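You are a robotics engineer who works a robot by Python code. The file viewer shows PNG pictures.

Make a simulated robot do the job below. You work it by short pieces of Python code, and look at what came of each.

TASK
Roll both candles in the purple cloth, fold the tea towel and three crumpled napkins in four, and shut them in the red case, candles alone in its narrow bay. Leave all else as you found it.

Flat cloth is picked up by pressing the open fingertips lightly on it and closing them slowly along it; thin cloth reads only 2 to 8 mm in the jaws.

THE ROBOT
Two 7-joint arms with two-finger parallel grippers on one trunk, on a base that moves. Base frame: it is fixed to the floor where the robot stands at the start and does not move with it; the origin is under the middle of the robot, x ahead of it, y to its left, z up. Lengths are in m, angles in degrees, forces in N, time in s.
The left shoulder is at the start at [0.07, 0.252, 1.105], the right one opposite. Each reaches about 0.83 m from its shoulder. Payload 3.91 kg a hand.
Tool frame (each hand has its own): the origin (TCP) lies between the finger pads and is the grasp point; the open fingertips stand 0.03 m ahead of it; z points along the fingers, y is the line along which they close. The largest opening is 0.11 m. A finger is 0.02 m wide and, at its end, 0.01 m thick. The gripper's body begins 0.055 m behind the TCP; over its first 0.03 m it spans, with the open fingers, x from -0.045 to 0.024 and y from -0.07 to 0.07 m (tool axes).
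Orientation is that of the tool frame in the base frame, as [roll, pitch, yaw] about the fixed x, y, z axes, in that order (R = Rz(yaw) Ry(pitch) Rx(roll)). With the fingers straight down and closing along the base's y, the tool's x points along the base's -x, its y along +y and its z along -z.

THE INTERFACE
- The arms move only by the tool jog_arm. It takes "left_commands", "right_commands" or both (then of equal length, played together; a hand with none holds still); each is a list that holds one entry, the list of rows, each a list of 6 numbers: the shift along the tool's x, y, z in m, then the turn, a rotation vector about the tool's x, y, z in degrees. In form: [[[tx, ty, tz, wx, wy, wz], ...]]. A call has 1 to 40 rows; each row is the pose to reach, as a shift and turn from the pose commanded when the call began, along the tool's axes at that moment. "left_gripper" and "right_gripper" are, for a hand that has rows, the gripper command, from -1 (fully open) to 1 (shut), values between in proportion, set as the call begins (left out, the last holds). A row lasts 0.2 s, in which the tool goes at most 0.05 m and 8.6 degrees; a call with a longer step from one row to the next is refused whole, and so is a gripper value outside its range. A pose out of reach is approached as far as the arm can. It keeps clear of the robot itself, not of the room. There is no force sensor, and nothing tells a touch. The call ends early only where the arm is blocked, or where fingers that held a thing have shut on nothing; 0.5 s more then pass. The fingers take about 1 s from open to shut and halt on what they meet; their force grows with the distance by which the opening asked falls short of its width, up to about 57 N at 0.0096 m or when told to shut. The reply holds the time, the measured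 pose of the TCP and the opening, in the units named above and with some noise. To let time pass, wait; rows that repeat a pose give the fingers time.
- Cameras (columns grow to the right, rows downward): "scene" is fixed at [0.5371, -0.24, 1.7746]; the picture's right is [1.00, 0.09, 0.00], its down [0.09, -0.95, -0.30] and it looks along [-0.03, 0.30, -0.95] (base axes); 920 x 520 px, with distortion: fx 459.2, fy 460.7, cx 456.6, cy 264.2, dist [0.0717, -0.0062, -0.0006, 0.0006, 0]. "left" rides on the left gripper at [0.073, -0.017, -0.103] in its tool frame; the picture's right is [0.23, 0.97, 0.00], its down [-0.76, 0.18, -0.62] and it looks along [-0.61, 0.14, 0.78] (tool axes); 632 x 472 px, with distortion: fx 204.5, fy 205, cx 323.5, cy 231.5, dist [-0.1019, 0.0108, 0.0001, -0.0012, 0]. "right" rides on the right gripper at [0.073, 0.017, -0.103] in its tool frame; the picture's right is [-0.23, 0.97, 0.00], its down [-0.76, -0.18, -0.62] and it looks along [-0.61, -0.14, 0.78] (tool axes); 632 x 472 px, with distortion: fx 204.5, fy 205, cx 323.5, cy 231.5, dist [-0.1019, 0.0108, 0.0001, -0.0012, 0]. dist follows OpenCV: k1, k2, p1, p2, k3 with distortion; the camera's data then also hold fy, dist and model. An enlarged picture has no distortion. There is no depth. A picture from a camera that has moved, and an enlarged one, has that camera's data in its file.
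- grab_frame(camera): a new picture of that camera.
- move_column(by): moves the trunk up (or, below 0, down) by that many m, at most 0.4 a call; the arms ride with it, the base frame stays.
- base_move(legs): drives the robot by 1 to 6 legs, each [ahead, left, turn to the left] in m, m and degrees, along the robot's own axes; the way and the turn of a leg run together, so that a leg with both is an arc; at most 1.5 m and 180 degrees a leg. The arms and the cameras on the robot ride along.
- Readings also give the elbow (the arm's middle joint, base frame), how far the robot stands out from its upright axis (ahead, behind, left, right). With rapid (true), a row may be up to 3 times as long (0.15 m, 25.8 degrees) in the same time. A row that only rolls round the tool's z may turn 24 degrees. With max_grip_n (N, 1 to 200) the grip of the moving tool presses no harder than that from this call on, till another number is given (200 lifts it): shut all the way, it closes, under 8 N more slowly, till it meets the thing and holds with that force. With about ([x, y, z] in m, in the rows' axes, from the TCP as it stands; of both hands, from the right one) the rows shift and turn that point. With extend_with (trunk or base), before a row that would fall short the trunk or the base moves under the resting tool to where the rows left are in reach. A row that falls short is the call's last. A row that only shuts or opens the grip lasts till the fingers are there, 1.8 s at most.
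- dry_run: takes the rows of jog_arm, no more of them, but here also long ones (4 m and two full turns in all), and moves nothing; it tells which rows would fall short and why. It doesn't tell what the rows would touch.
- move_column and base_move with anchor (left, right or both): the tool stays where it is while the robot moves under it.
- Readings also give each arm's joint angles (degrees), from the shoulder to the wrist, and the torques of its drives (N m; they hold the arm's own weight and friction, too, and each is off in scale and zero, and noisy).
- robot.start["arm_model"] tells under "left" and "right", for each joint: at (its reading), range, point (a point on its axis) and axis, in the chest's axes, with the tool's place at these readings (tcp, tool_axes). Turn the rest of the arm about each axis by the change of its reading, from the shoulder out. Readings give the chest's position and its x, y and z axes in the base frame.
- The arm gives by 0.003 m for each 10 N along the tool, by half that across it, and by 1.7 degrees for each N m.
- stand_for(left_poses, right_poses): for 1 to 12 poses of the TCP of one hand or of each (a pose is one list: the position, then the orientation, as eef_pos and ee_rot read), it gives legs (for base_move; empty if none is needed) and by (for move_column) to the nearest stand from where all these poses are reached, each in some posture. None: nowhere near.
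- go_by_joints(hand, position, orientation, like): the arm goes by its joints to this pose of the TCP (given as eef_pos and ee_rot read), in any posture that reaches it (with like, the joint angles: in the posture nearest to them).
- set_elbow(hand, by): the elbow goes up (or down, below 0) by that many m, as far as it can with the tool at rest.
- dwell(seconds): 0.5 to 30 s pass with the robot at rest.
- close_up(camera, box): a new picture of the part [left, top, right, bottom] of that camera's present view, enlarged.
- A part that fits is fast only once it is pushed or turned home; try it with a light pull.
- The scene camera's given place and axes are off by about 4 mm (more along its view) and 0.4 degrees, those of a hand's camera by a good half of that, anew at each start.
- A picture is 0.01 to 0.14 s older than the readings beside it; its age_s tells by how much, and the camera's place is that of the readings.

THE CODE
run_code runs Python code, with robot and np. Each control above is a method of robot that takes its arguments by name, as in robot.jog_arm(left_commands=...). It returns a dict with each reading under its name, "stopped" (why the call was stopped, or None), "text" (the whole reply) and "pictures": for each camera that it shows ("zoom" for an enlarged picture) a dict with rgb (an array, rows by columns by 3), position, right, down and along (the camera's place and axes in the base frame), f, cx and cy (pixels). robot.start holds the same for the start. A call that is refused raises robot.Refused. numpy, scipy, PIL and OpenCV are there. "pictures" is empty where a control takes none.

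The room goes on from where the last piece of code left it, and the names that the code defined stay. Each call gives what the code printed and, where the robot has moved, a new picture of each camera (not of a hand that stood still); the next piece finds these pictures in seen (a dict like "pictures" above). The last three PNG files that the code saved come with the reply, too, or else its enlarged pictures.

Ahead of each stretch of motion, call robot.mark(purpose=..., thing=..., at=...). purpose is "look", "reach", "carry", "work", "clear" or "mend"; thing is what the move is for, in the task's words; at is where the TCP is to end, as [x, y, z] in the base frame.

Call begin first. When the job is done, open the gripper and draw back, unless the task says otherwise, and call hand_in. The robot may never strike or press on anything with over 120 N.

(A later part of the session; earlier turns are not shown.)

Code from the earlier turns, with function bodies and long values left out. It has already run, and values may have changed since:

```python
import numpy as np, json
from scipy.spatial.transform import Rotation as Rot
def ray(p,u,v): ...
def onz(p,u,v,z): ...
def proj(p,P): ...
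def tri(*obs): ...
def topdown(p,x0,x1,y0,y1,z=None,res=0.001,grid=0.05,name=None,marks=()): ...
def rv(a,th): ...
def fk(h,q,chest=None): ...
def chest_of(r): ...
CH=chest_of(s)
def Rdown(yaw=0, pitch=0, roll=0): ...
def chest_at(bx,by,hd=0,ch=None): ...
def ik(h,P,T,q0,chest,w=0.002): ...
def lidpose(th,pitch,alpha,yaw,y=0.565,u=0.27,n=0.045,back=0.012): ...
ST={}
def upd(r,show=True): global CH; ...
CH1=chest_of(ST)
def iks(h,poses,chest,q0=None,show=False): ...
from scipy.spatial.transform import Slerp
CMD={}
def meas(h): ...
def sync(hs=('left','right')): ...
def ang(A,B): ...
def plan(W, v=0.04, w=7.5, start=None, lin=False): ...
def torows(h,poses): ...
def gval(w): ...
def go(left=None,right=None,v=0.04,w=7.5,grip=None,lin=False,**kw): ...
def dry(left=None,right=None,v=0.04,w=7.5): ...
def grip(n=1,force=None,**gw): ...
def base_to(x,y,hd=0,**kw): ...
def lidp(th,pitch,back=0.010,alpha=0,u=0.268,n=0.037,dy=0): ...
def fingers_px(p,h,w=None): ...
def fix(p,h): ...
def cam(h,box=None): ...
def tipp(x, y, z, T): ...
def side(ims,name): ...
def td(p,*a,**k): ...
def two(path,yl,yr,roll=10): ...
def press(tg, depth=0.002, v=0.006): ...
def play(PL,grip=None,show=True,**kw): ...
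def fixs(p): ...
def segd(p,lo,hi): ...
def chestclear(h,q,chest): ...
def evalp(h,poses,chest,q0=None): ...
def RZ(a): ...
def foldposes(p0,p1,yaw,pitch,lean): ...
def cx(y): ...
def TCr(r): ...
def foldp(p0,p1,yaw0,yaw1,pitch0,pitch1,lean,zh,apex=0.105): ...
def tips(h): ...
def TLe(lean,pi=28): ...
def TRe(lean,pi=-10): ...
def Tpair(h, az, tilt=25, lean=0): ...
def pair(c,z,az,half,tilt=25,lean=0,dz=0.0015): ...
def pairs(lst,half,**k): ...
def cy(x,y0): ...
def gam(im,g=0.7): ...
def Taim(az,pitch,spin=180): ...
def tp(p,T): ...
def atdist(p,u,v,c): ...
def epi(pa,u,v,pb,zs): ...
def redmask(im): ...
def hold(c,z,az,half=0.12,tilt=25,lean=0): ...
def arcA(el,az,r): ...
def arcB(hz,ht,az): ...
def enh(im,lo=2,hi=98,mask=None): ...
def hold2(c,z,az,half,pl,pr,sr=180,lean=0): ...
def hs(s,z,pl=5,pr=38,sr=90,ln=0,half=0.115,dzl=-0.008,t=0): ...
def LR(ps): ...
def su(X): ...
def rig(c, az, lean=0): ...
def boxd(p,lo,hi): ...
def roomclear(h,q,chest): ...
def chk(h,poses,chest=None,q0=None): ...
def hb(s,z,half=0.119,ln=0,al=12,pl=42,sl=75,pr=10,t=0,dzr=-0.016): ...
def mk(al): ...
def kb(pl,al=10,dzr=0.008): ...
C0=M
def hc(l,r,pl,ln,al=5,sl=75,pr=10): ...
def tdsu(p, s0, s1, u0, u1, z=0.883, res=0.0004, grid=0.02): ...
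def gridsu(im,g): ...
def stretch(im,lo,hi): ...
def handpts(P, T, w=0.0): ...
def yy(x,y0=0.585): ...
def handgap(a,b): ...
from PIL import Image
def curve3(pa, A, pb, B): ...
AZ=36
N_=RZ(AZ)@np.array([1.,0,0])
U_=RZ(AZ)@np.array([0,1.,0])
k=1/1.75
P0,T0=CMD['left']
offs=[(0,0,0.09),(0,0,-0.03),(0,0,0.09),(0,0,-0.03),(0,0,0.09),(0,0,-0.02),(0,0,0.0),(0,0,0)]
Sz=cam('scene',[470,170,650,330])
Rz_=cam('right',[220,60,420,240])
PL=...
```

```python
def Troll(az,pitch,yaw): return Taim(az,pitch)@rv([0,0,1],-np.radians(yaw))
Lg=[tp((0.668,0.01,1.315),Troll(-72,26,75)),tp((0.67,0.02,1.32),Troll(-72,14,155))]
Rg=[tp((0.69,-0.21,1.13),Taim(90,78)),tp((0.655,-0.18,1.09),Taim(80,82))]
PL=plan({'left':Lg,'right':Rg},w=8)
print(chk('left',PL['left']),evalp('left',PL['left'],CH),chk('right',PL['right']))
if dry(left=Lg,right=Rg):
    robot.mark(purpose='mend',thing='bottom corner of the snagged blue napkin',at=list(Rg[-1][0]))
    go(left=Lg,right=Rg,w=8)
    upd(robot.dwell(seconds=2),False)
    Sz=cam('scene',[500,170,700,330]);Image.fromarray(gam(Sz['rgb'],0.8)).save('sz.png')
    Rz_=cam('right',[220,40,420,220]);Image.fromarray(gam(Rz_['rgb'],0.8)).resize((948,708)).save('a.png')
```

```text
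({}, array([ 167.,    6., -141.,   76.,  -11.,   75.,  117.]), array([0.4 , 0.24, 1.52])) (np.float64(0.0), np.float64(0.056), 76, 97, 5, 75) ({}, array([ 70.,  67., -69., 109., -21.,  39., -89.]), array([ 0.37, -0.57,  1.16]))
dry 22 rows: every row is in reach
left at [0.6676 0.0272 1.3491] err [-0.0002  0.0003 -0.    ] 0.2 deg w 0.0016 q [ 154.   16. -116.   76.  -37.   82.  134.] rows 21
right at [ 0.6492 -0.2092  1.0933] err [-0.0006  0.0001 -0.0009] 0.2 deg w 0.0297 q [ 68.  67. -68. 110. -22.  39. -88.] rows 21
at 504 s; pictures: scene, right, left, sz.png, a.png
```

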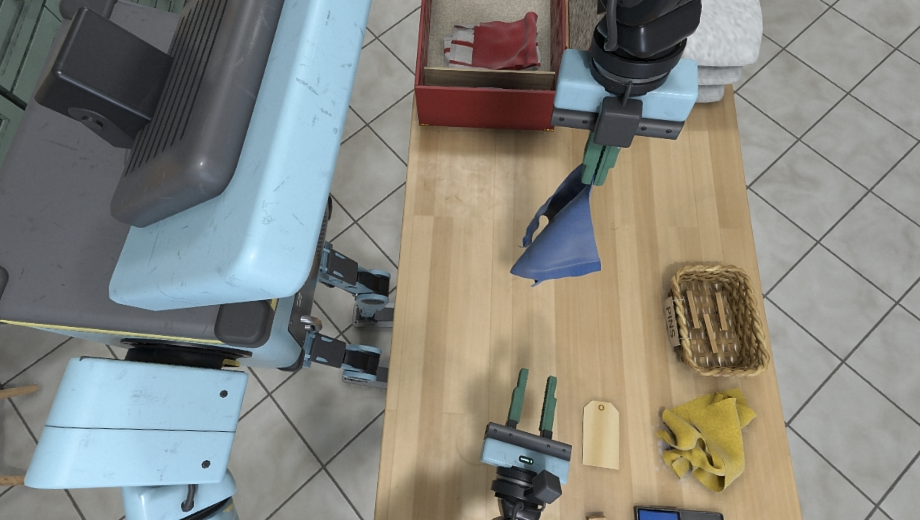

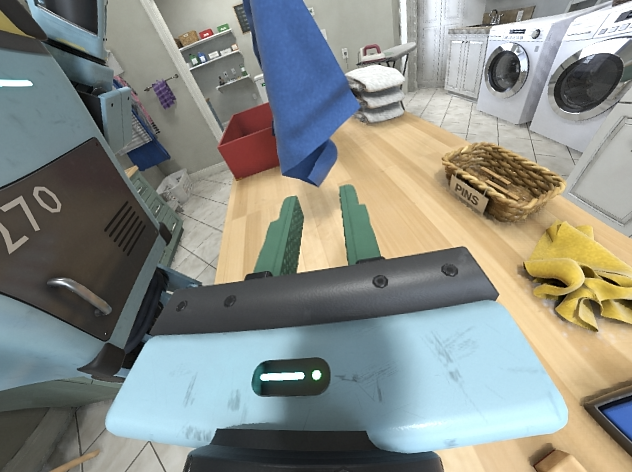

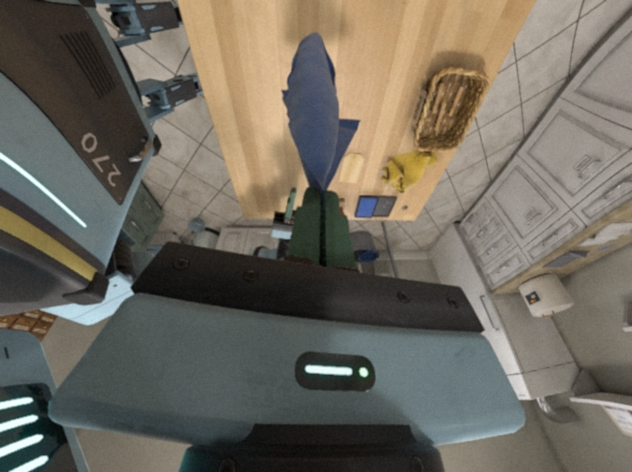

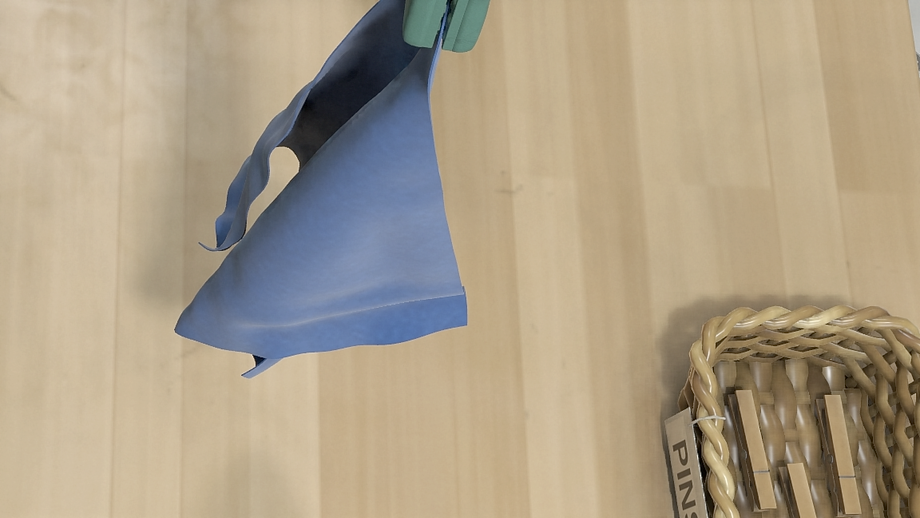

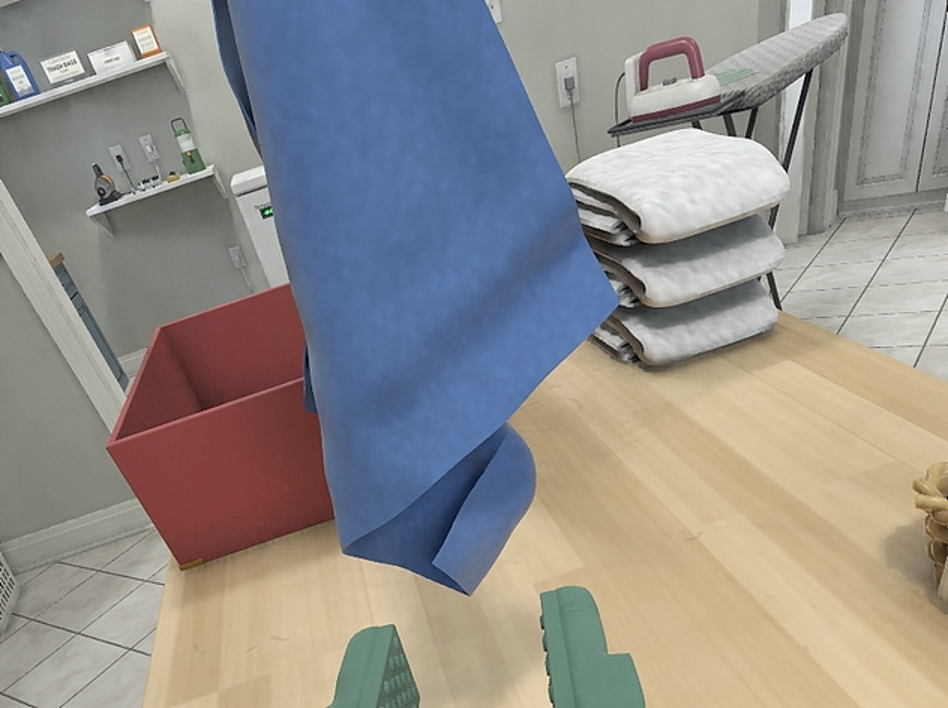

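```python
print(tips('left'), tips('right'), ST['left_width'], ST['right_width'])
Sz=cam('scene',[500,205,620,300]);Image.fromarray(gam(Sz['rgb'],0.8)).save('sz.png')
Rz_=cam('right',[260,95,380,195]);Image.fromarray(gam(Rz_['rgb'],0.8)).save('a.png')
Lz=cam('left',[250,20,390,200]);Image.fromarray(gam(Lz['rgb'],0.6)).save('lz.png')
```

```text
[0.6698 0.0204 1.3202] [ 0.6545 -0.1797  1.0896] 0.0016 0.0297
at 504 s; pictures: sz.png, a.png, lz.png
```

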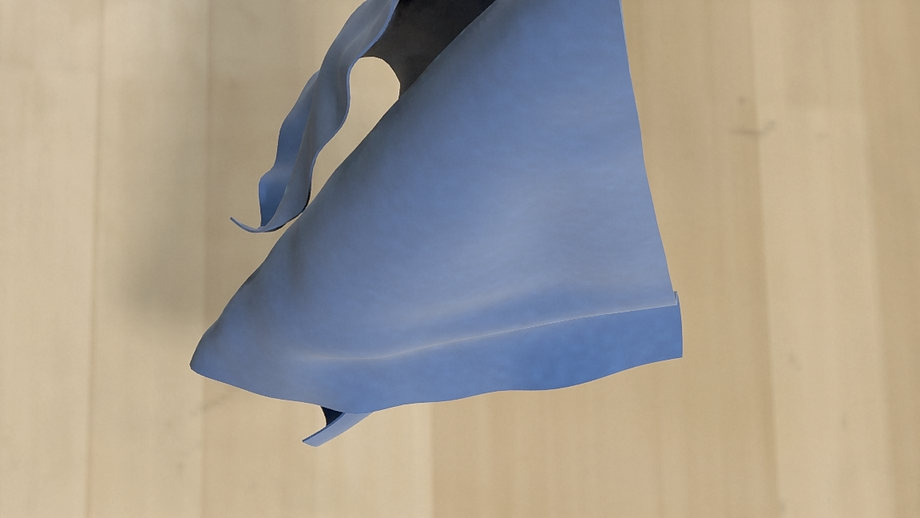

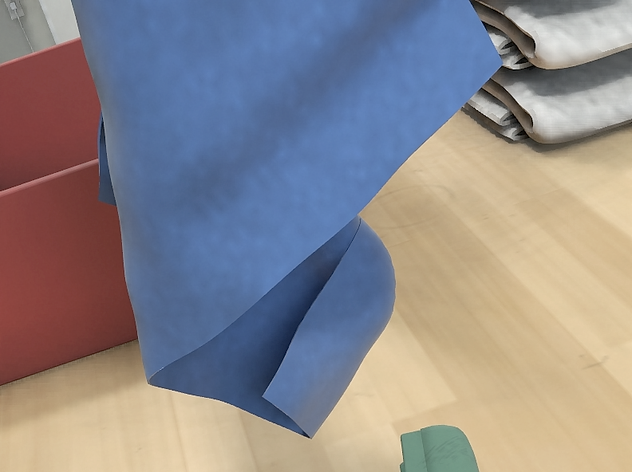

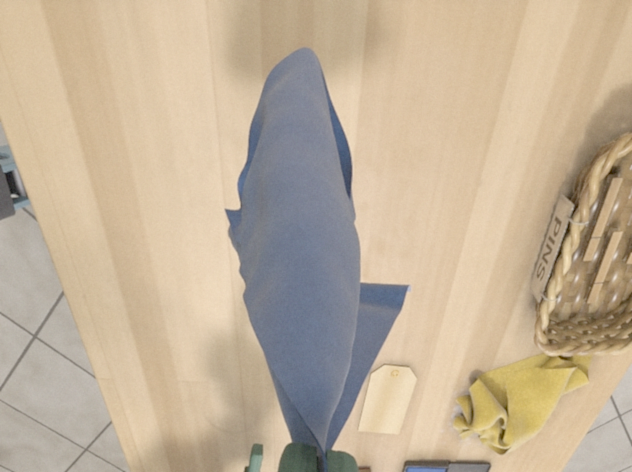

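```python
A=tips('left')
for nm,obs in [('B',((Rz_,503,62),(Sz,682,357),(Lz,410,286))),('bend',((Rz_,148,383),(Sz,190,365))),('C1',((Rz_,311,438),(Sz,316,446))),('C2',((Rz_,262,396),(Sz,303,440))),('C3',((Rz_,262,396),(Sz,316,446))),('C4',((Rz_,311,438),(Sz,303,440))),('D',((Sz,230,218),(Lz,225,209))),('D2',((Sz,230,218),(Rz_,100,200)))]:
    X,r=tri(*obs);print(nm,X.round(4),r,'from A %.3f'%np.linalg.norm(X-A))
for a in [(395,290),(360,218),(385,320)]:
    o,d=ray(Rz_,*a);print(a,[(o+(y-o[1])/d[1]*d).round(3).tolist() for y in (-0.02,0.01,0.04,0.07)])
```

```text
B [ 0.7453 -0.0122  1.0942] [0.0031, 0.0068, 0.005] from A 0.241
bend [ 0.6097 -0.0125  1.0353] [0.0033, 0.0033] from A 0.293
C1 [ 0.6559 -0.026   1.0028] [0.0051, 0.0051] from A 0.321
C2 [ 0.6461 -0.0316  1.0282] [0.003, 0.003] from A 0.298
C3 [ 0.648  -0.0339  1.0299] [0.0012, 0.0012] from A 0.296
C4 [ 0.654  -0.0236  1.001 ] [0.0071, 0.0071] from A 0.323
D [0.6166 0.0194 1.075 ] [0.0047, 0.0047] from A 0.251
D2 [0.6144 0.0174 1.0861] [0.0036, 0.0036] from A 0.241
(395, 290) [[0.701, -0.02, 1.044], [0.707, 0.01, 1.03], [0.712, 0.04, 1.015], [0.717, 0.07, 1.0]]
(360, 218) [[0.695, -0.02, 1.07], [0.699, 0.01, 1.058], [0.704, 0.04, 1.046], [0.708, 0.07, 1.035]]
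(385, 320) [[0.696, -0.02, 1.035], [0.701, 0.01, 1.02], [0.706, 0.04, 1.004], [0.71, 0.07, 0.989]]
at 504 s; pictures: none, as the robot has not moved
```

```python
Lg=[tp((0.66,0.02,1.32),Troll(-72,14,88))]
Rg=[tp((0.685,-0.135,1.105),Taim(106,82))]
PL=plan({'left':Lg,'right':Rg},w=8)
print(chk('left',PL['left']),chk('right',PL['right']))
if dry(left=Lg,right=Rg):
    robot.mark(purpose='reach',thing='second corner of the blue napkin',at=list(Rg[-1][0]))
    go(left=Lg,right=Rg,w=7)
    upd(robot.dwell(seconds=2),False)
    Sz=cam('scene',[490,190,650,340]);Image.fromarray(gam(Sz['rgb'],0.8)).save('sz.png')
    Rz_=cam('right',[220,60,420,230]);Image.fromarray(gam(Rz_['rgb'],0.8)).resize((948,708)).save('a.png')
```

```text
({}, array([ 147.,   20., -103.,   79.,  -47.,   88.,   74.]), array([0.47, 0.31, 1.46])) ({}, array([ 80.,  45., -71.,  80., -25.,  73., -88.]), array([ 0.47, -0.49,  1.15]))
dry 10 rows: every row is in reach
left at [0.6572 0.0273 1.349 ] err [-0.0006  0.0004 -0.0001] 0.2 deg w 0.0016 q [ 147.   20. -103.   79.  -47.   88.   74.] rows 11
right at [ 0.6928 -0.1632  1.1096] err [-0.0004  0.0004  0.0004] 0.2 deg w 0.0297 q [ 80.  44. -70.  81. -25.  73. -87.] rows 11
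at 509 s; pictures: scene, right, left, sz.png, a.png
```

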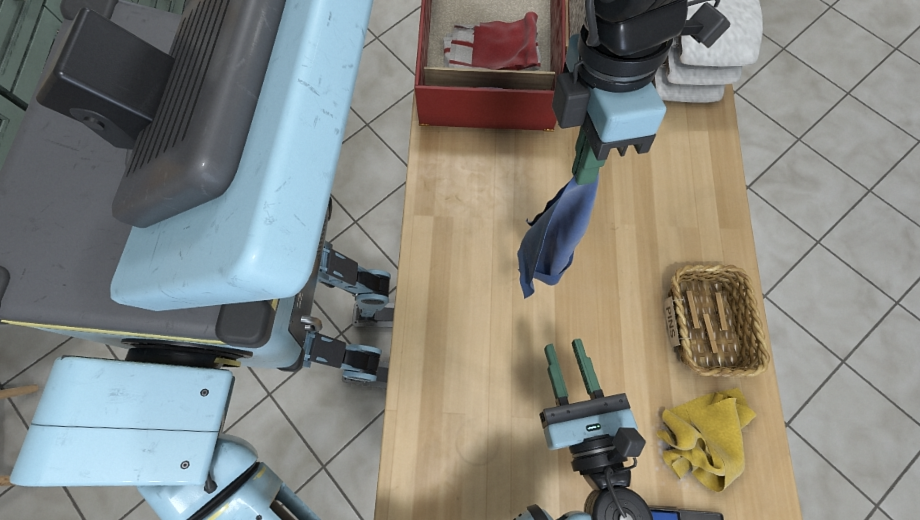

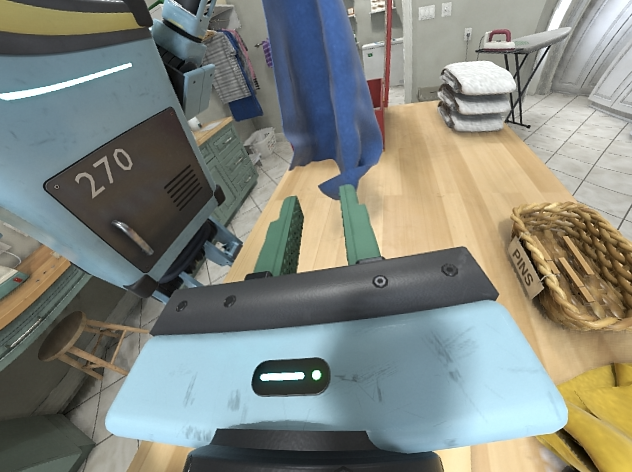

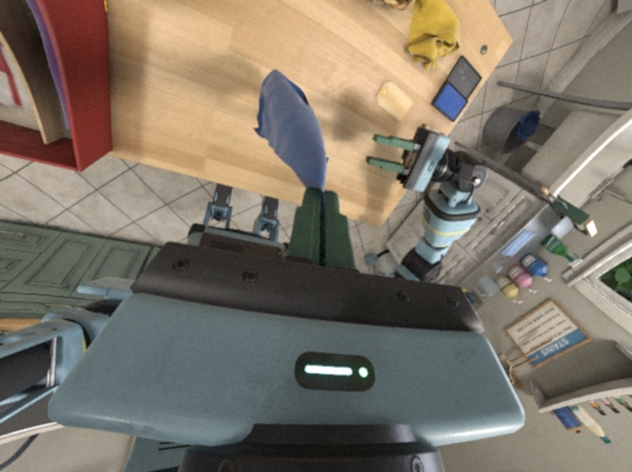

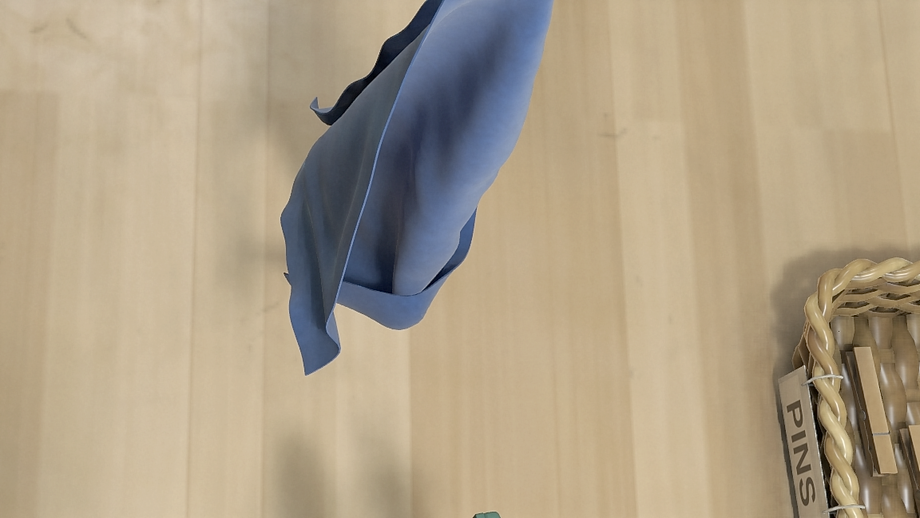

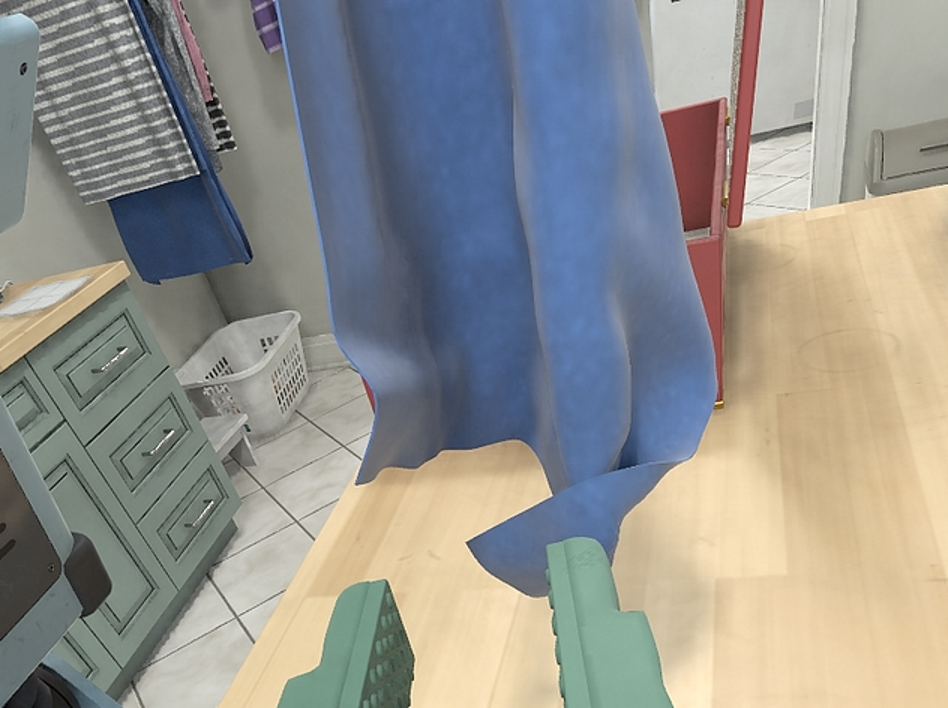

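```python
k=1/1.5
Bc,r=tri((Rz_,357*k,485*k),(Sz,306,375));print(Bc,r,np.linalg.norm(Bc-tips('left')))
print('upper');E1=curve3(Rz_,[(368*k,450*k),(376*k,410*k),(360*k,372*k),(335*k,335*k),(318*k,220*k)],Sz,[(306,375),(325,366),(339,352),(336,325),(334,312),(345,265),(365,200),(385,130),(410,65)])
print('lower');E2=curve3(Rz_,[(372*k,481*k),(385*k,467*k),(420*k,466*k),(445*k,451*k)],Sz,[(306,375),(300,350),(290,320),(292,290),(286,255),(281,218)])
```

```text
[ 0.6269 -0.07    1.0947] [0.0023, 0.0023] 0.24496549385323468
upper
(245.33333333333331, 300.0) [331. 360.] [ 0.6345 -0.066   1.1041] [0.0, 0.0]
(250.66666666666666, 273.3333333333333) [337. 333.] [ 0.6355 -0.0556  1.1103] [0.0, 0.0]
(240.0, 248.0) [335. 321.] [ 0.6332 -0.053   1.12  ] [0.0, 0.0]
(223.33333333333331, 223.33333333333331) [335. 320.] [ 0.6314 -0.056   1.1314] [0.0, 0.0]
(212.0, 146.66666666666666) [343. 273.] [ 0.6305 -0.0423  1.1541] [0.0001, 0.0001]
lower
(248.0, 320.66666666666663) [290. 319.] [ 0.6186 -0.0428  1.0813] [0.0001, 0.0001]
(256.66666666666663, 311.3333333333333) [292. 296.] [ 0.6189 -0.0318  1.0797] [0.0, 0.0]
(280.0, 310.66666666666663) [285. 244.] [ 0.6164 -0.0014  1.0621] [0.0, 0.0]
(296.66666666666663, 300.66666666666663) [281. 218.] [0.6173 0.0153 1.0566] [0.0031, 0.0031]
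at 509 s; pictures: none, as the robot has not moved
```

```python
T=Taim(94,86);G=np.array([0.6265,-0.048,1.099])
Rg=[tp(G-0.06*T[:,2]+[0.004,0,0],T),tp(G-0.032*T[:,2],T)]
if dry(right=Rg):
    robot.mark(purpose='reach',thing='second corner of the blue napkin',at=list(tp(G,T)[0]))
    go(right=Rg,v=[0.04,0.02])
    Rz_=cam('right',[250,120,390,260]); Sz=cam('scene',[490,250,580,330])
    Image.fromarray(gam(Rz_['rgb'],0.8)).save('a.png'); Image.fromarray(gam(Sz['rgb'],0.8)).save('sz.png')
```

```text
dry 4 rows: every row is in reach
right at [ 0.631  -0.1099  1.1038] err [ 0.0002 -0.0002  0.0005] 0.1 deg w 0.0297 q [ 72.  52. -70. 107. -26.  43. -86.] rows 4
at 511 s; pictures: scene, right, a.png, sz.png
```

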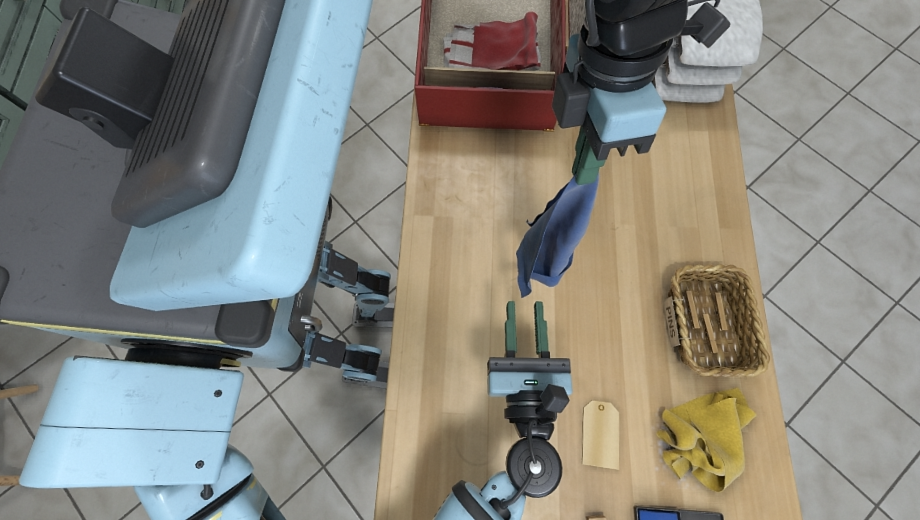

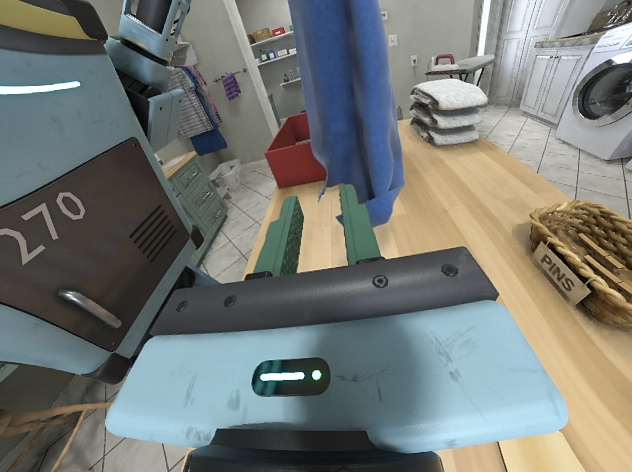

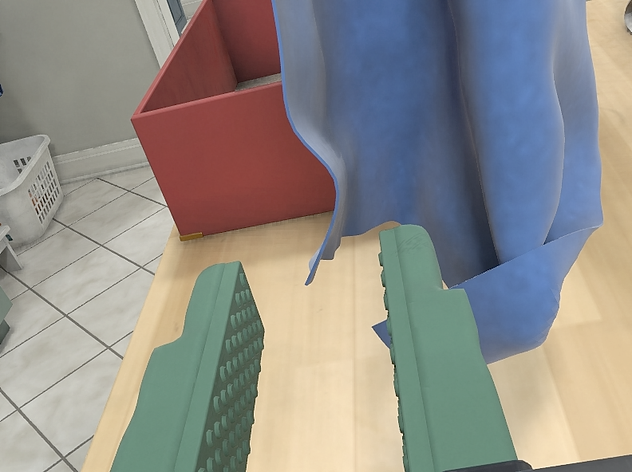

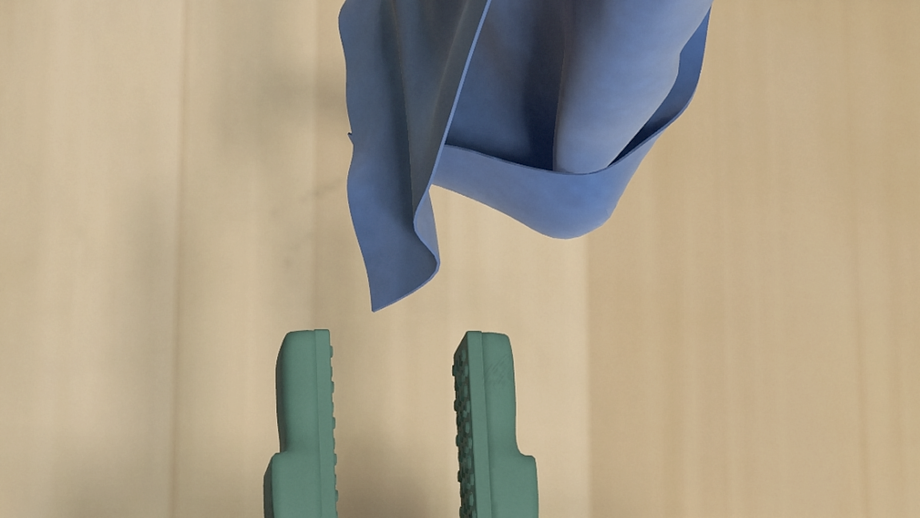

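```python
X,res=tri((Rz_,307,286),(Sz,373,311));print(X,res)
P,Tm=meas('right');print('corner in tool',(Tm.T@(X-P)).round(4))
G=X+0.022*T[:,2];G[2]=X[2]+0.005;G[0]=0.6265;print(G)
go(right=[tp(G,T)],v=0.02)
grip(right=0,force=45)
Rz_=cam('right',[250,120,390,260]); Sz=cam('scene',[490,250,580,330])
Image.fromarray(gam(Rz_['rgb'],0.8)).save('a.png'); Image.fromarray(gam(Sz['rgb'],0.8)).save('sz.png')
print(np.linalg.norm(tips('left')-tips('right')))
```

```text
[ 0.6221 -0.0702  1.0943] [0.0018, 0.0018]
corner in tool [-0.0066 -0.0061  0.0408]
[ 0.6265 -0.0483  1.0993]
right at [ 0.6281 -0.0778  1.1015] err [-0.0005  0.0003  0.0001] 0.2 deg w 0.0297 q [ 73.  48. -72. 107. -28.  39. -84.] rows 2
right at [ 0.6281 -0.078   1.1016] err [-0.0005  0.0001  0.0002] 0.3 deg w 0.0016 q [ 73.  48. -72. 107. -28.  39. -83.] rows 1
0.23340248509648423
at 514 s; pictures: scene, right, a.png, sz.png
```

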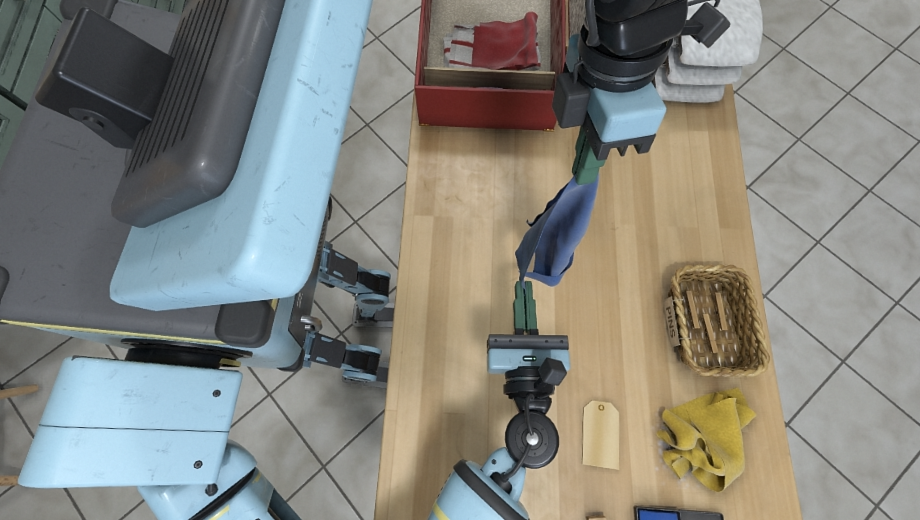

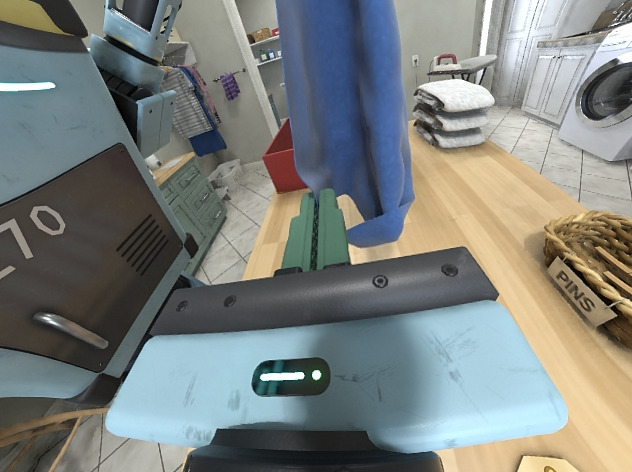

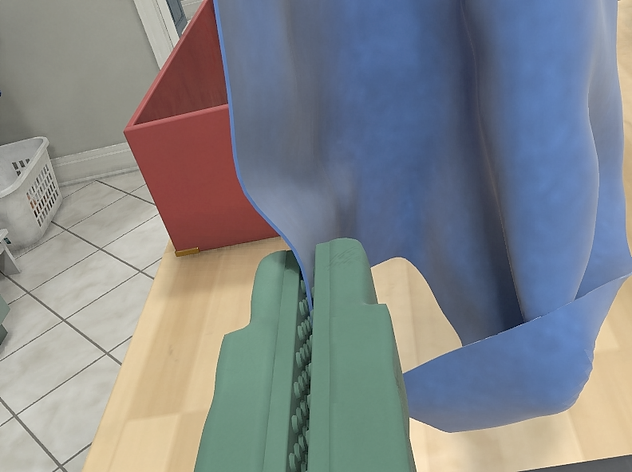

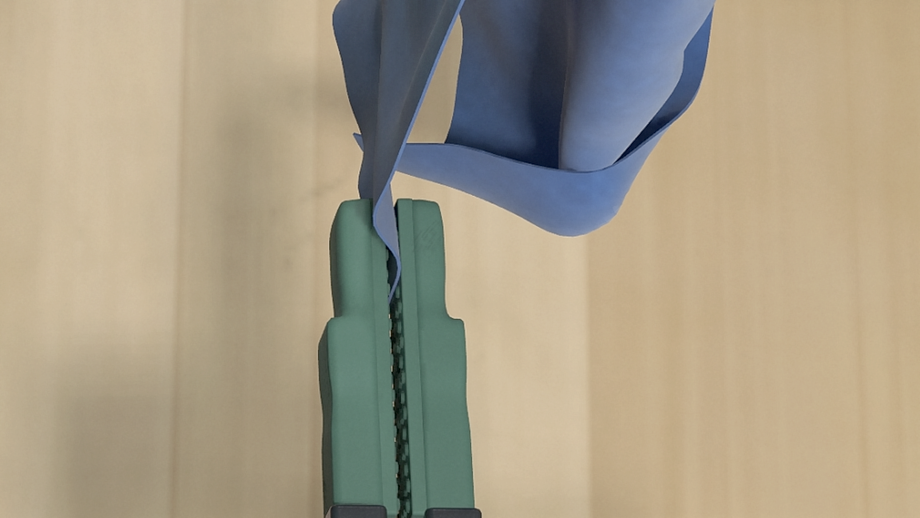

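```python
print(CH, CH1 if 'CH1' in globals() else None, ST['robot x, y, heading'])
def setf(az,c):
    global AZ,N_,U_,C0
    AZ=az;N_=RZ(AZ)@np.array([1.,0,0]);U_=RZ(AZ)@np.array([0,1.,0]);C0=np.array([c[0],c[1],0.])
def W(s,u,z): return C0+s*N_+u*U_+[0,0,z]
def hd(s,z,half=0.115,ln=0,pl=25,yaw=150,pr=20,t=0,dz=0,ds=0):
    Q=rv(U_,np.radians(ln))   # ln>0: tips point toward -N
    return tp(W(s+ds,t+half,z+dz),Q@Troll(AZ-96,pl,yaw)),tp(W(s-ds,t-half,z-dz),Q@Taim(AZ+90,pr))
print((rv(RZ(36)@np.array([0,1.,0]),0.3)@np.array([0,0,-1.])).round(2))
for az,c in [(36,(0.645,-0.07)),(42,(0.645,-0.07)),(42,(0.63,-0.05))]:
    setf(az,c)
    ps=[hd(0.07,1.19),hd(0.068,1.13),hd(0,1.092),hd(-0.10,1.008),hd(-0.07,0.98),hd(0,0.94,ln=10),hd(0.03,0.90,ln=20)]
    print(az,c)
    for h,i in(('left',0),('right',1)):
        print(h,evalp(h,[p[i] for p in ps],CH),chk(h,[p[i] for p in ps]),iks(h,[p[i] for p in ps[:1]],CH)[1].round())
```

```text
(array([ 0.211 , -0.0258,  1.2402]), array([[ 0.973 , -0.004 ,  0.2309],
       [ 0.0039,  1.    ,  0.0009],
       [-0.231 ,  0.    ,  0.973 ]])) (array([0.0059, 0.0001, 1.2408]), array([[ 0.9732,  0.    ,  0.2298],
       [ 0.    ,  1.    ,  0.0001],
       [-0.2298, -0.0001,  0.9732]])) [0.201, -0.0261, 0.1]
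[-0.24 -0.17 -0.96]
36 (0.645, -0.07)
left (np.float64(0.0), np.float64(-0.021), 110, 137, -18, 44) ({'table': 0.059}, array([ 111.,   35., -127.,  111.,  107.,  -27.,  -28.]), array([0.51, 0.4 , 1.25])) [ 162.   30. -134.  114.  -43.   44.  144.]
right (np.float64(0.0), np.float64(0.068), 30, 103, 4, 100) ({'table': 0.064}, array([  94.,    4., -106.,   31.,  -64.,   96.,  -97.]), array([ 0.56, -0.27,  1.17])) [121.  14. -96.  47. -56. 101. -88.]
42 (0.645, -0.07)
left (np.float64(0.0), np.float64(-0.026), 115, 136, -20, 39) ({'table': 0.059}, array([ 115.,   33., -134.,  115.,   94.,  -20.,   -8.]), array([0.52, 0.39, 1.27])) [ 168.   26. -139.  118.  -40.   39.  150.]
right (np.float64(0.002), np.float64(0.041), 11, 97, -6, 104) ({'table': 0.064}, array([  92.,   -6., -107.,   12.,  -66.,  101., -110.]), array([ 0.55, -0.21,  1.16])) [121.   8. -96.  38. -56. 104. -97.]
42 (0.63, -0.05)
left (np.float64(0.005), np.float64(-0.019), 119, 141, -17, 42) ({'table': 0.059}, array([ 118.,   35., -138.,  119.,   91.,  -17.,   -7.]), array([0.51, 0.4 , 1.28])) [ 168.   33. -137.  122.  -47.   42.  154.]
right (np.float64(0.0), np.float64(0.055), 27, 101, 0, 101) ({'table': 0.064}, array([  94.,   -1., -107.,   28.,  -65.,   98., -101.]), array([ 0.56, -0.24,  1.17])) [121.   9. -95.  45. -55. 102. -92.]
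at 514 s; pictures: none, as the robot has not moved
```

```python
def rep(ps,ch,q0=None):
    out=[]
    for h,i in(('left',0),('right',1)):
        dense=[p[i] for p in ps]
        e=evalp(h,dense,ch,None if q0 is None else q0[h]);out.append((h[0],)+tuple(float(x) for x in e)+(iks(h,dense,ch,None if q0 is None else q0[h])[1].round().astype(int).tolist(),))
    return out
for az,c,pl in [(36,(0.645,-0.09),8),(36,(0.64,-0.11),8),(36,(0.64,-0.11),0)]:
    setf(az,c);kw=dict(pl=pl,pr=12)
    ps=[hd(0.07,1.19,**kw),hd(0.068,1.13,**kw),hd(0,1.092,**kw),hd(-0.05,1.056,**kw),hd(-0.10,1.008,**kw),hd(-0.07,0.98,**kw),hd(0,0.94,ln=8,**kw),hd(0.03,0.90,ln=12,**kw)]
    print(az,c,pl)
    for r in rep(ps,CH):print('  ',r)
def pr2(u,z,s=-0.0125,half=0.037,lean=0,tilt=30):
    c=W(s,u,0);return pair(c,z,AZ-90,half,tilt=tilt,lean=lean)
setf(36,(0.64,-0.11))
q0={'left':[110,40,-100,90,-40,60,-40],'right':[110,40,-100,90,-40,60,40]}
for b in [(0.2,-0.026),(0.22,-0.10),(0.22,-0.16),(0.22,-0.22)]:
    ch=chest_at(*b,0,CH1)
    for u in (-0.11,0.11):
        print(b,u,rep([pr2(u,0.885)]*3,ch,q0))
```

```text
36 (0.645, -0.09) 8
   ('l', 0.0, -0.015, 101.0, 123.0, -15.0, 62.0, [128, 7, -145, 105, -49, 27, 147])
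   ('r', 0.0, 0.088, 53.0, 107.0, 16.0, 98.0, [99, 17, -108, 57, -70, 83, -87])
36 (0.64, -0.11) 8
   ('l', 0.0, -0.024, 100.0, 120.0, -17.0, 61.0, [128, 4, -145, 104, -46, 26, 148])
   ('r', 0.0, 0.098, 57.0, 108.0, 19.0, 99.0, [99, 20, -107, 61, -71, 83, -87])
36 (0.64, -0.11) 0
   ('l', 0.0, -0.024, 94.0, 113.0, -16.0, 70.0, [127, 0, -143, 98, -42, 36, 146])
   ('r', 0.0, 0.098, 57.0, 108.0, 19.0, 99.0, [99, 20, -107, 61, -71, 83, -87])
(0.2, -0.026) -0.11 [('l', 0.048, 0.006, 17.0, 17.0, -20.0, 78.0, [88, -21, -90, 18, -71, 79, -108]), ('r', 0.0, 0.191, 117.0, 117.0, 56.0, 45.0, [94, 57, -107, 118, -127, 45, 40])]
(0.2, -0.026) 0.11 [('l', 0.0, 0.107, 84.0, 84.0, 19.0, 65.0, [97, 19, -109, 85, -62, 65, -90]), ('r', 0.0, 0.08, 132.0, 132.0, 28.0, 74.0, [86, 28, -107, 132, -148, 74, 78])]
(0.22, -0.1) -0.11 [('l', 0.005, 0.009, 10.0, 11.0, -19.0, 86.0, [90, -20, -109, 11, -51, 87, -117]), ('r', 0.0, 0.17, 120.0, 120.0, 46.0, 53.0, [91, 47, -105, 121, -135, 54, 53])]
(0.22, -0.1) 0.11 [('l', 0.0, 0.137, 95.0, 95.0, 31.0, 65.0, [98, 32, -110, 96, -64, 65, -92]), ('r', 0.0, 0.061, 125.0, 125.0, 11.0, 77.0, [89, 12, -110, 126, -145, 78, 88])]
(0.22, -0.16) -0.11 [('l', 0.0, 0.05, 36.0, 37.0, -2.0, 81.0, [93, -3, -107, 37, -54, 81, -111]), ('r', 0.0, 0.146, 117.0, 117.0, 35.0, 57.0, [92, 36, -105, 118, -136, 58, 61])]
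(0.22, -0.16) 0.11 [('l', 0.0, 0.156, 97.0, 97.0, 40.0, 67.0, [99, 40, -111, 98, -65, 68, -97]), ('r', 0.0, 0.059, 116.0, 116.0, 0.0, 75.0, [92, 0, -111, 116, -140, 76, 91])]
(0.22, -0.22) -0.11 [('l', 0.0, 0.077, 48.0, 48.0, 7.0, 80.0, [95, 8, -106, 48, -55, 80, -111]), ('r', 0.0, 0.121, 112.0, 112.0, 25.0, 59.0, [93, 25, -107, 112, -135, 60, 66])]
(0.22, -0.22) 0.11 [('l', 0.0, 0.173, 97.0, 97.0, 47.0, 70.0, [99, 48, -111, 98, -65, 71, -104]), ('r', 0.0, 0.03, 104.0, 104.0, -10.0, 71.0, [95, -11, -112, 105, -135, 72, 93])]
at 514 s; pictures: none, as the robot has not moved
```

```python
setf(37,(0.642,-0.09))
KW=dict(pl=10,pr=14)
def swing(goal,n=6,slack=0.008):
    l0,r0=[CMD[h][0]+0.03*CMD[h][1][:,2] for h in('left','right')];l1,r1=[g[0]+0.03*g[1][:,2] for g in goal]
    d0,d1=l0-r0,l1-r1;n0,n1=np.linalg.norm(d0),np.linalg.norm(d1);ax=np.cross(d0,d1);a=np.arccos(np.clip(d0@d1/n0/n1,-1,1));out=[]
    SL={h:Slerp([0,1],Rot.from_matrix([CMD[h][1],g[1]])) for h,g in zip(('left','right'),goal)}
    for t in np.linspace(0,1,n+1)[1:]:
        c=(l0+r0)/2*(1-t)+(l1+r1)/2*t;d=rv(ax/np.linalg.norm(ax),a*t)@d0/n0*(n0*(1-t)+n1*t-slack*np.sin(np.pi*t))
        out.append((tp(c+d/2,SL['left'](t).as_matrix()),tp(c-d/2,SL['right'](t).as_matrix())))
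    return out
ps=swing(hd(0.06,1.19,half=0.115,**KW))
if dry(**LR(ps)):
    robot.mark(purpose='work',thing='spread the blue napkin',at=list(ps[-1][0][0]))
    go(**LR(ps),w=6)
    upd(robot.dwell(seconds=2),False)
    Sz=cam('scene',[480,190,720,420]);Image.fromarray(gam(Sz['rgb'],0.8)).save('sz.png')
    Rz_=cam('right',[200,0,440,240]);Lz=cam('left',[200,60,440,300]);side([gam(Lz['rgb'],0.7),gam(Rz_['rgb'],0.8)],'a.png')
```

```text
dry 11 rows: every row is in reach
left at [0.6177 0.0425 1.2195] err [-0.0003  0.0001 -0.    ] 0.2 deg w 0.0016 q [ 152.   23. -120.  105.  -49.   65.  155.] rows 14
right at [ 0.7636 -0.1515  1.2198] err [0.0001 0.     0.0007] 0.2 deg w 0.0016 q [121.  19. -93.  57. -63. 101. -85.] rows 14
at 519 s; pictures: scene, right, left, sz.png, a.png
```

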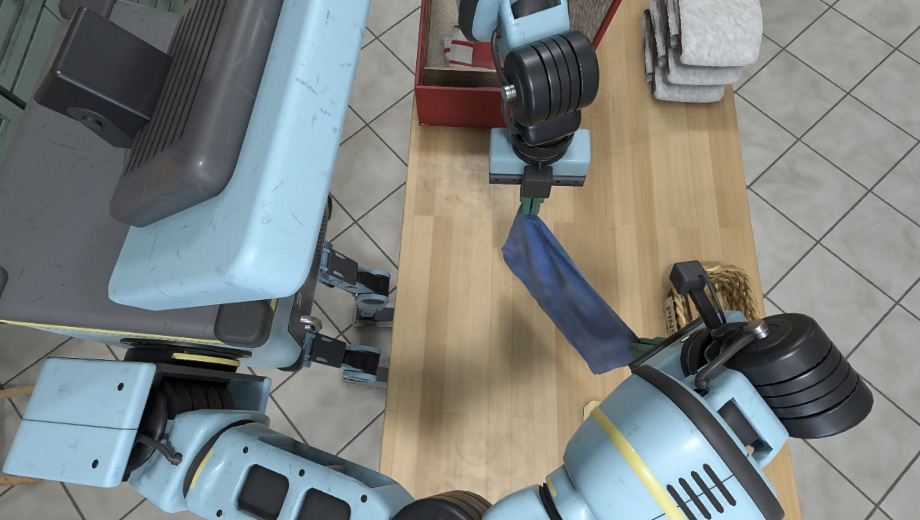

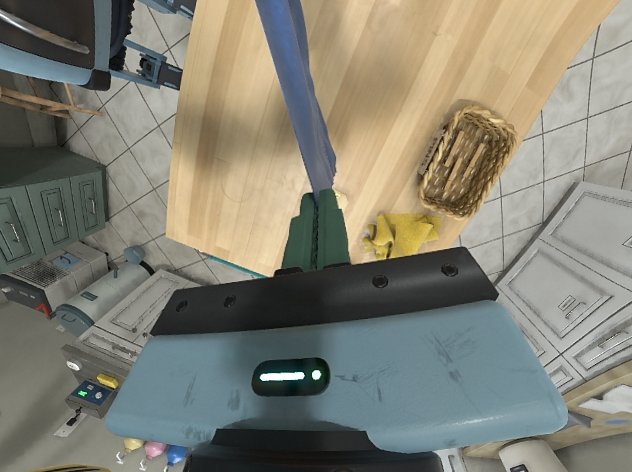

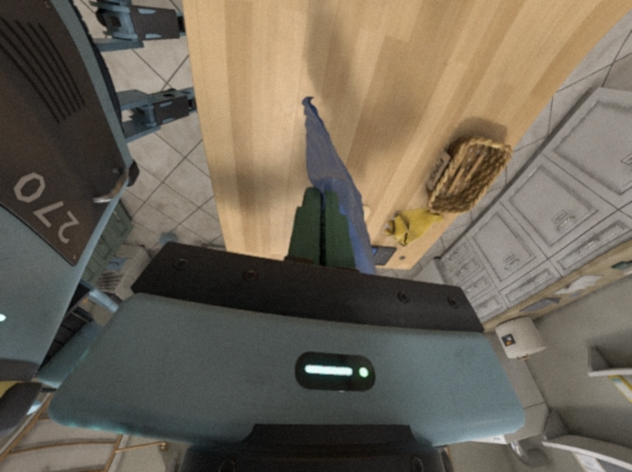

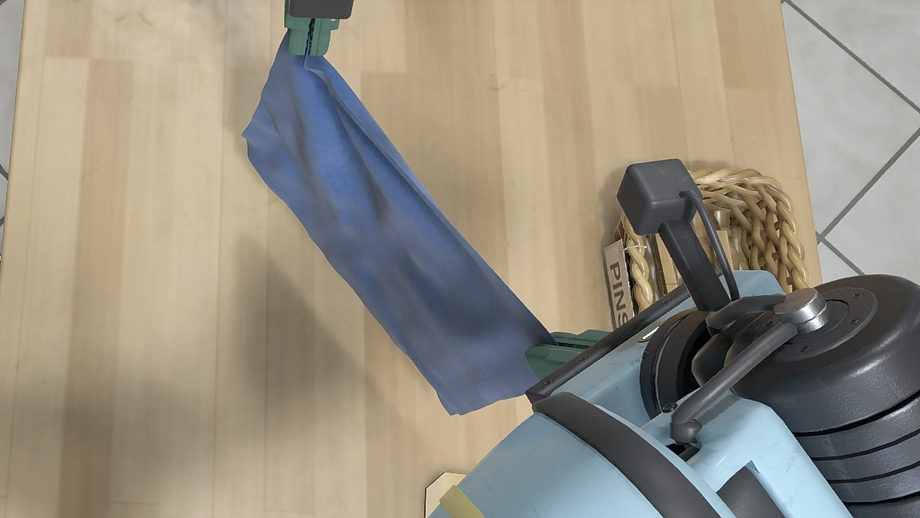

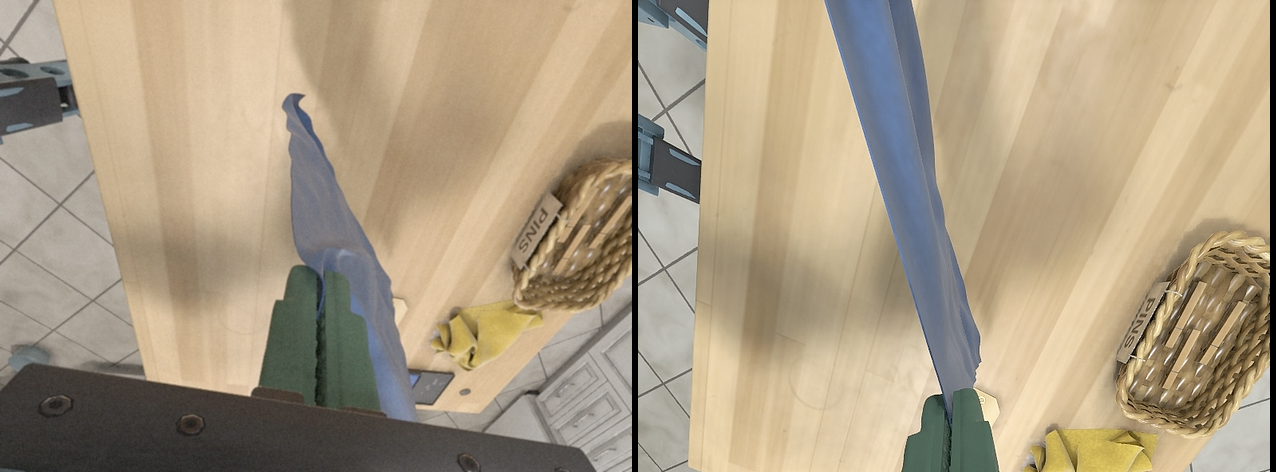

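```python
Sa=cam('scene',[485,225,545,285]);La=cam('left',[285,80,345,130]);Sb=cam('scene',[565,335,635,390]);Rb_=cam('right',[305,145,365,205])
side([gam(Sa['rgb'],0.8)[:,200:720],gam(La['rgb'],0.7)],'a.png');side([gam(Sb['rgb'],0.8)[:,130:790],gam(Rb_['rgb'],0.8)],'b.png')
for nm,obs in [('D',((Sz,243,135),(Lz,305,96))),('D2',((Sz,243,135),(Lz,283,105))),('C',((Sz,452,414),(Rz_,342,365)))]:
    X,r=tri(*obs);print(nm,su(X),r)
```

```text
D [0.057  0.1335 0.9629] [0.012, 0.012]
D2 [0.0463 0.1339 0.9781] [0.0044, 0.0044]
C [ 0.0678 -0.1351  0.9295] [0.0017, 0.0017]
at 519 s; pictures: a.png, b.png
```

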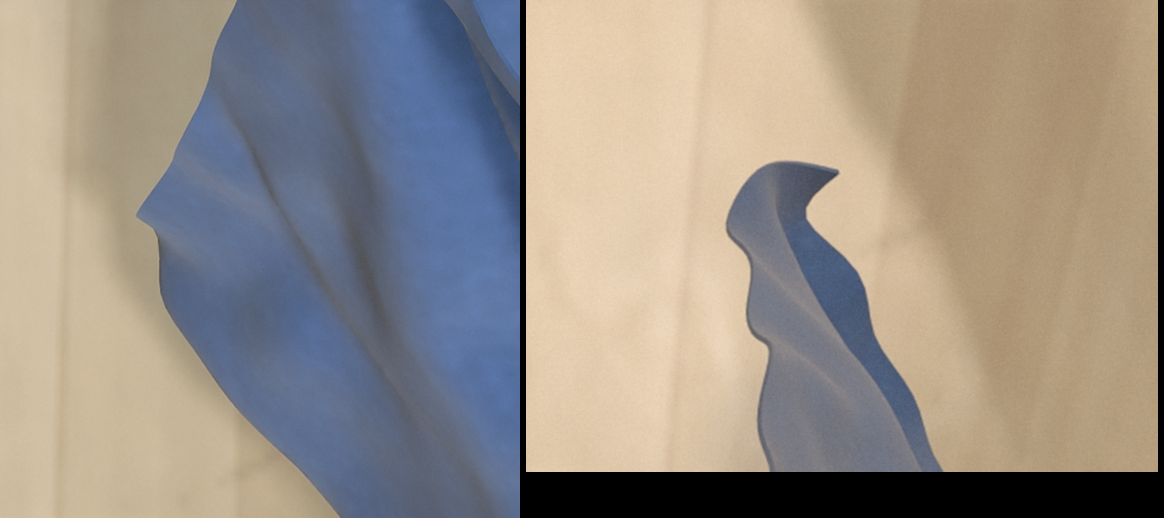

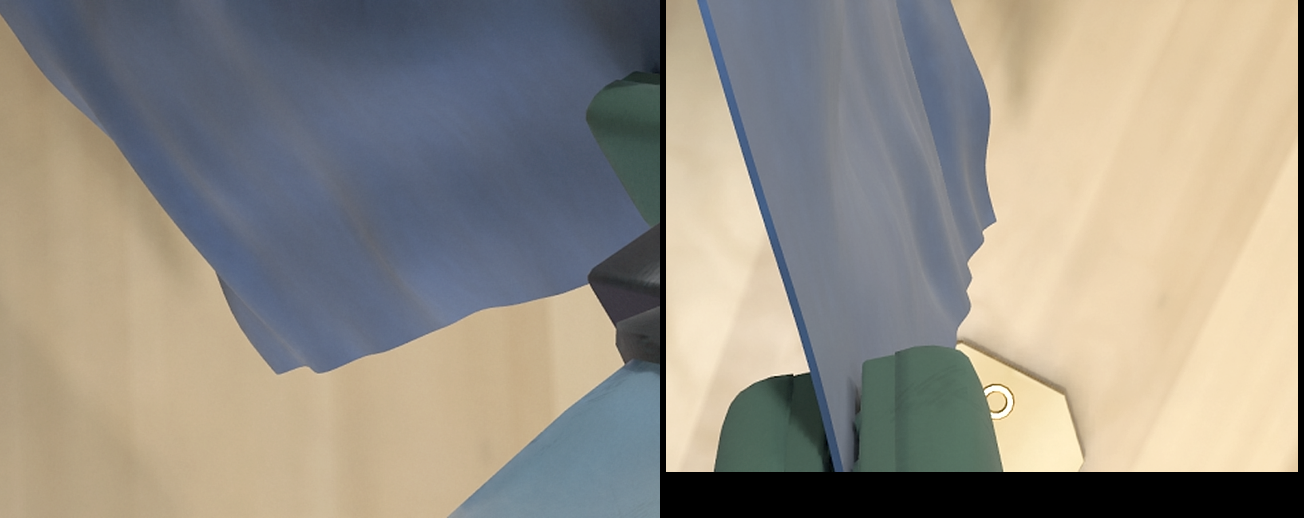

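```python
ps=[hd(s,z,half=0.115,**KW) for s,z in [(0.058,1.14),(0.035,1.115),(-0.005,1.095),(-0.055,1.057),(-0.10,1.008)]]
if dry(**LR(ps)):
    robot.mark(purpose='work',thing='first fold of the blue napkin',at=list(ps[-1][0][0]))
    go(**LR(ps),v=0.022)
    Sz=cam('scene',[440,190,680,430]);Image.fromarray(gam(Sz['rgb'],0.8)).save('sz.png')
```

```text
dry 7 rows: left hand would fall short: row 6, 7 (row 6: the arm would meet the robot's body; short by 0.033 m and 0.0 degrees; another posture of the arm reaches the last pose; with extend_with the robot looks for a place from which the rows are in reach)
at 519 s; pictures: scene
```

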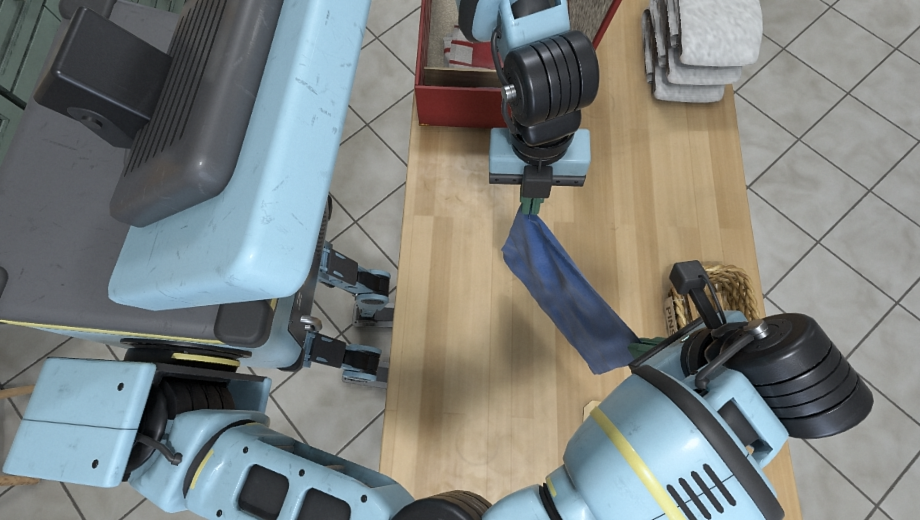

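```python
def hd2(l,r,ll=0,lr=0,pl=10,pr=14,yaw=150):
    return tp(W(*l),rv(U_,np.radians(ll))@Troll(AZ-96,pl,yaw)),tp(W(*r),rv(U_,np.radians(lr))@Taim(AZ+90,pr))
def hs(s,z,half=0.115,t=0,**k): return hd2((s,t+half,z),(s,t-half,z),**k)
for lls,pls in [((0,4,10,18,26),(12,15,18,22,25)),((0,0,4,10,16),(12,18,24,30,35)),((2,8,16,26,36),(12,14,16,18,20))]:
    ps=[hs(s,z,ll=ll,pl=pl,yaw=146) for (s,z),ll,pl in zip([(0.058,1.14),(0.035,1.115),(-0.005,1.095),(-0.055,1.057),(-0.10,1.008)],lls,pls)]
    ps2=[hs(-0.06,0.975,ll=lls[-1],pl=pls[-1],lr=5,yaw=146),hs(0.0,0.935,ll=25,pl=20,lr=10,yaw=146),hs(0.025,0.90,ll=25,pl=20,lr=12,yaw=146)]
    print(lls,pls);dry(**LR(ps+ps2),v=0.022)
```

```text
(0, 4, 10, 18, 26) (12, 15, 18, 22, 25)
dry 21 rows: every row is in reach
(0, 0, 4, 10, 16) (12, 18, 24, 30, 35)
dry 21 rows: every row is in reach
(2, 8, 16, 26, 36) (12, 14, 16, 18, 20)
dry 21 rows: every row is in reach
at 519 s; pictures: scene
```

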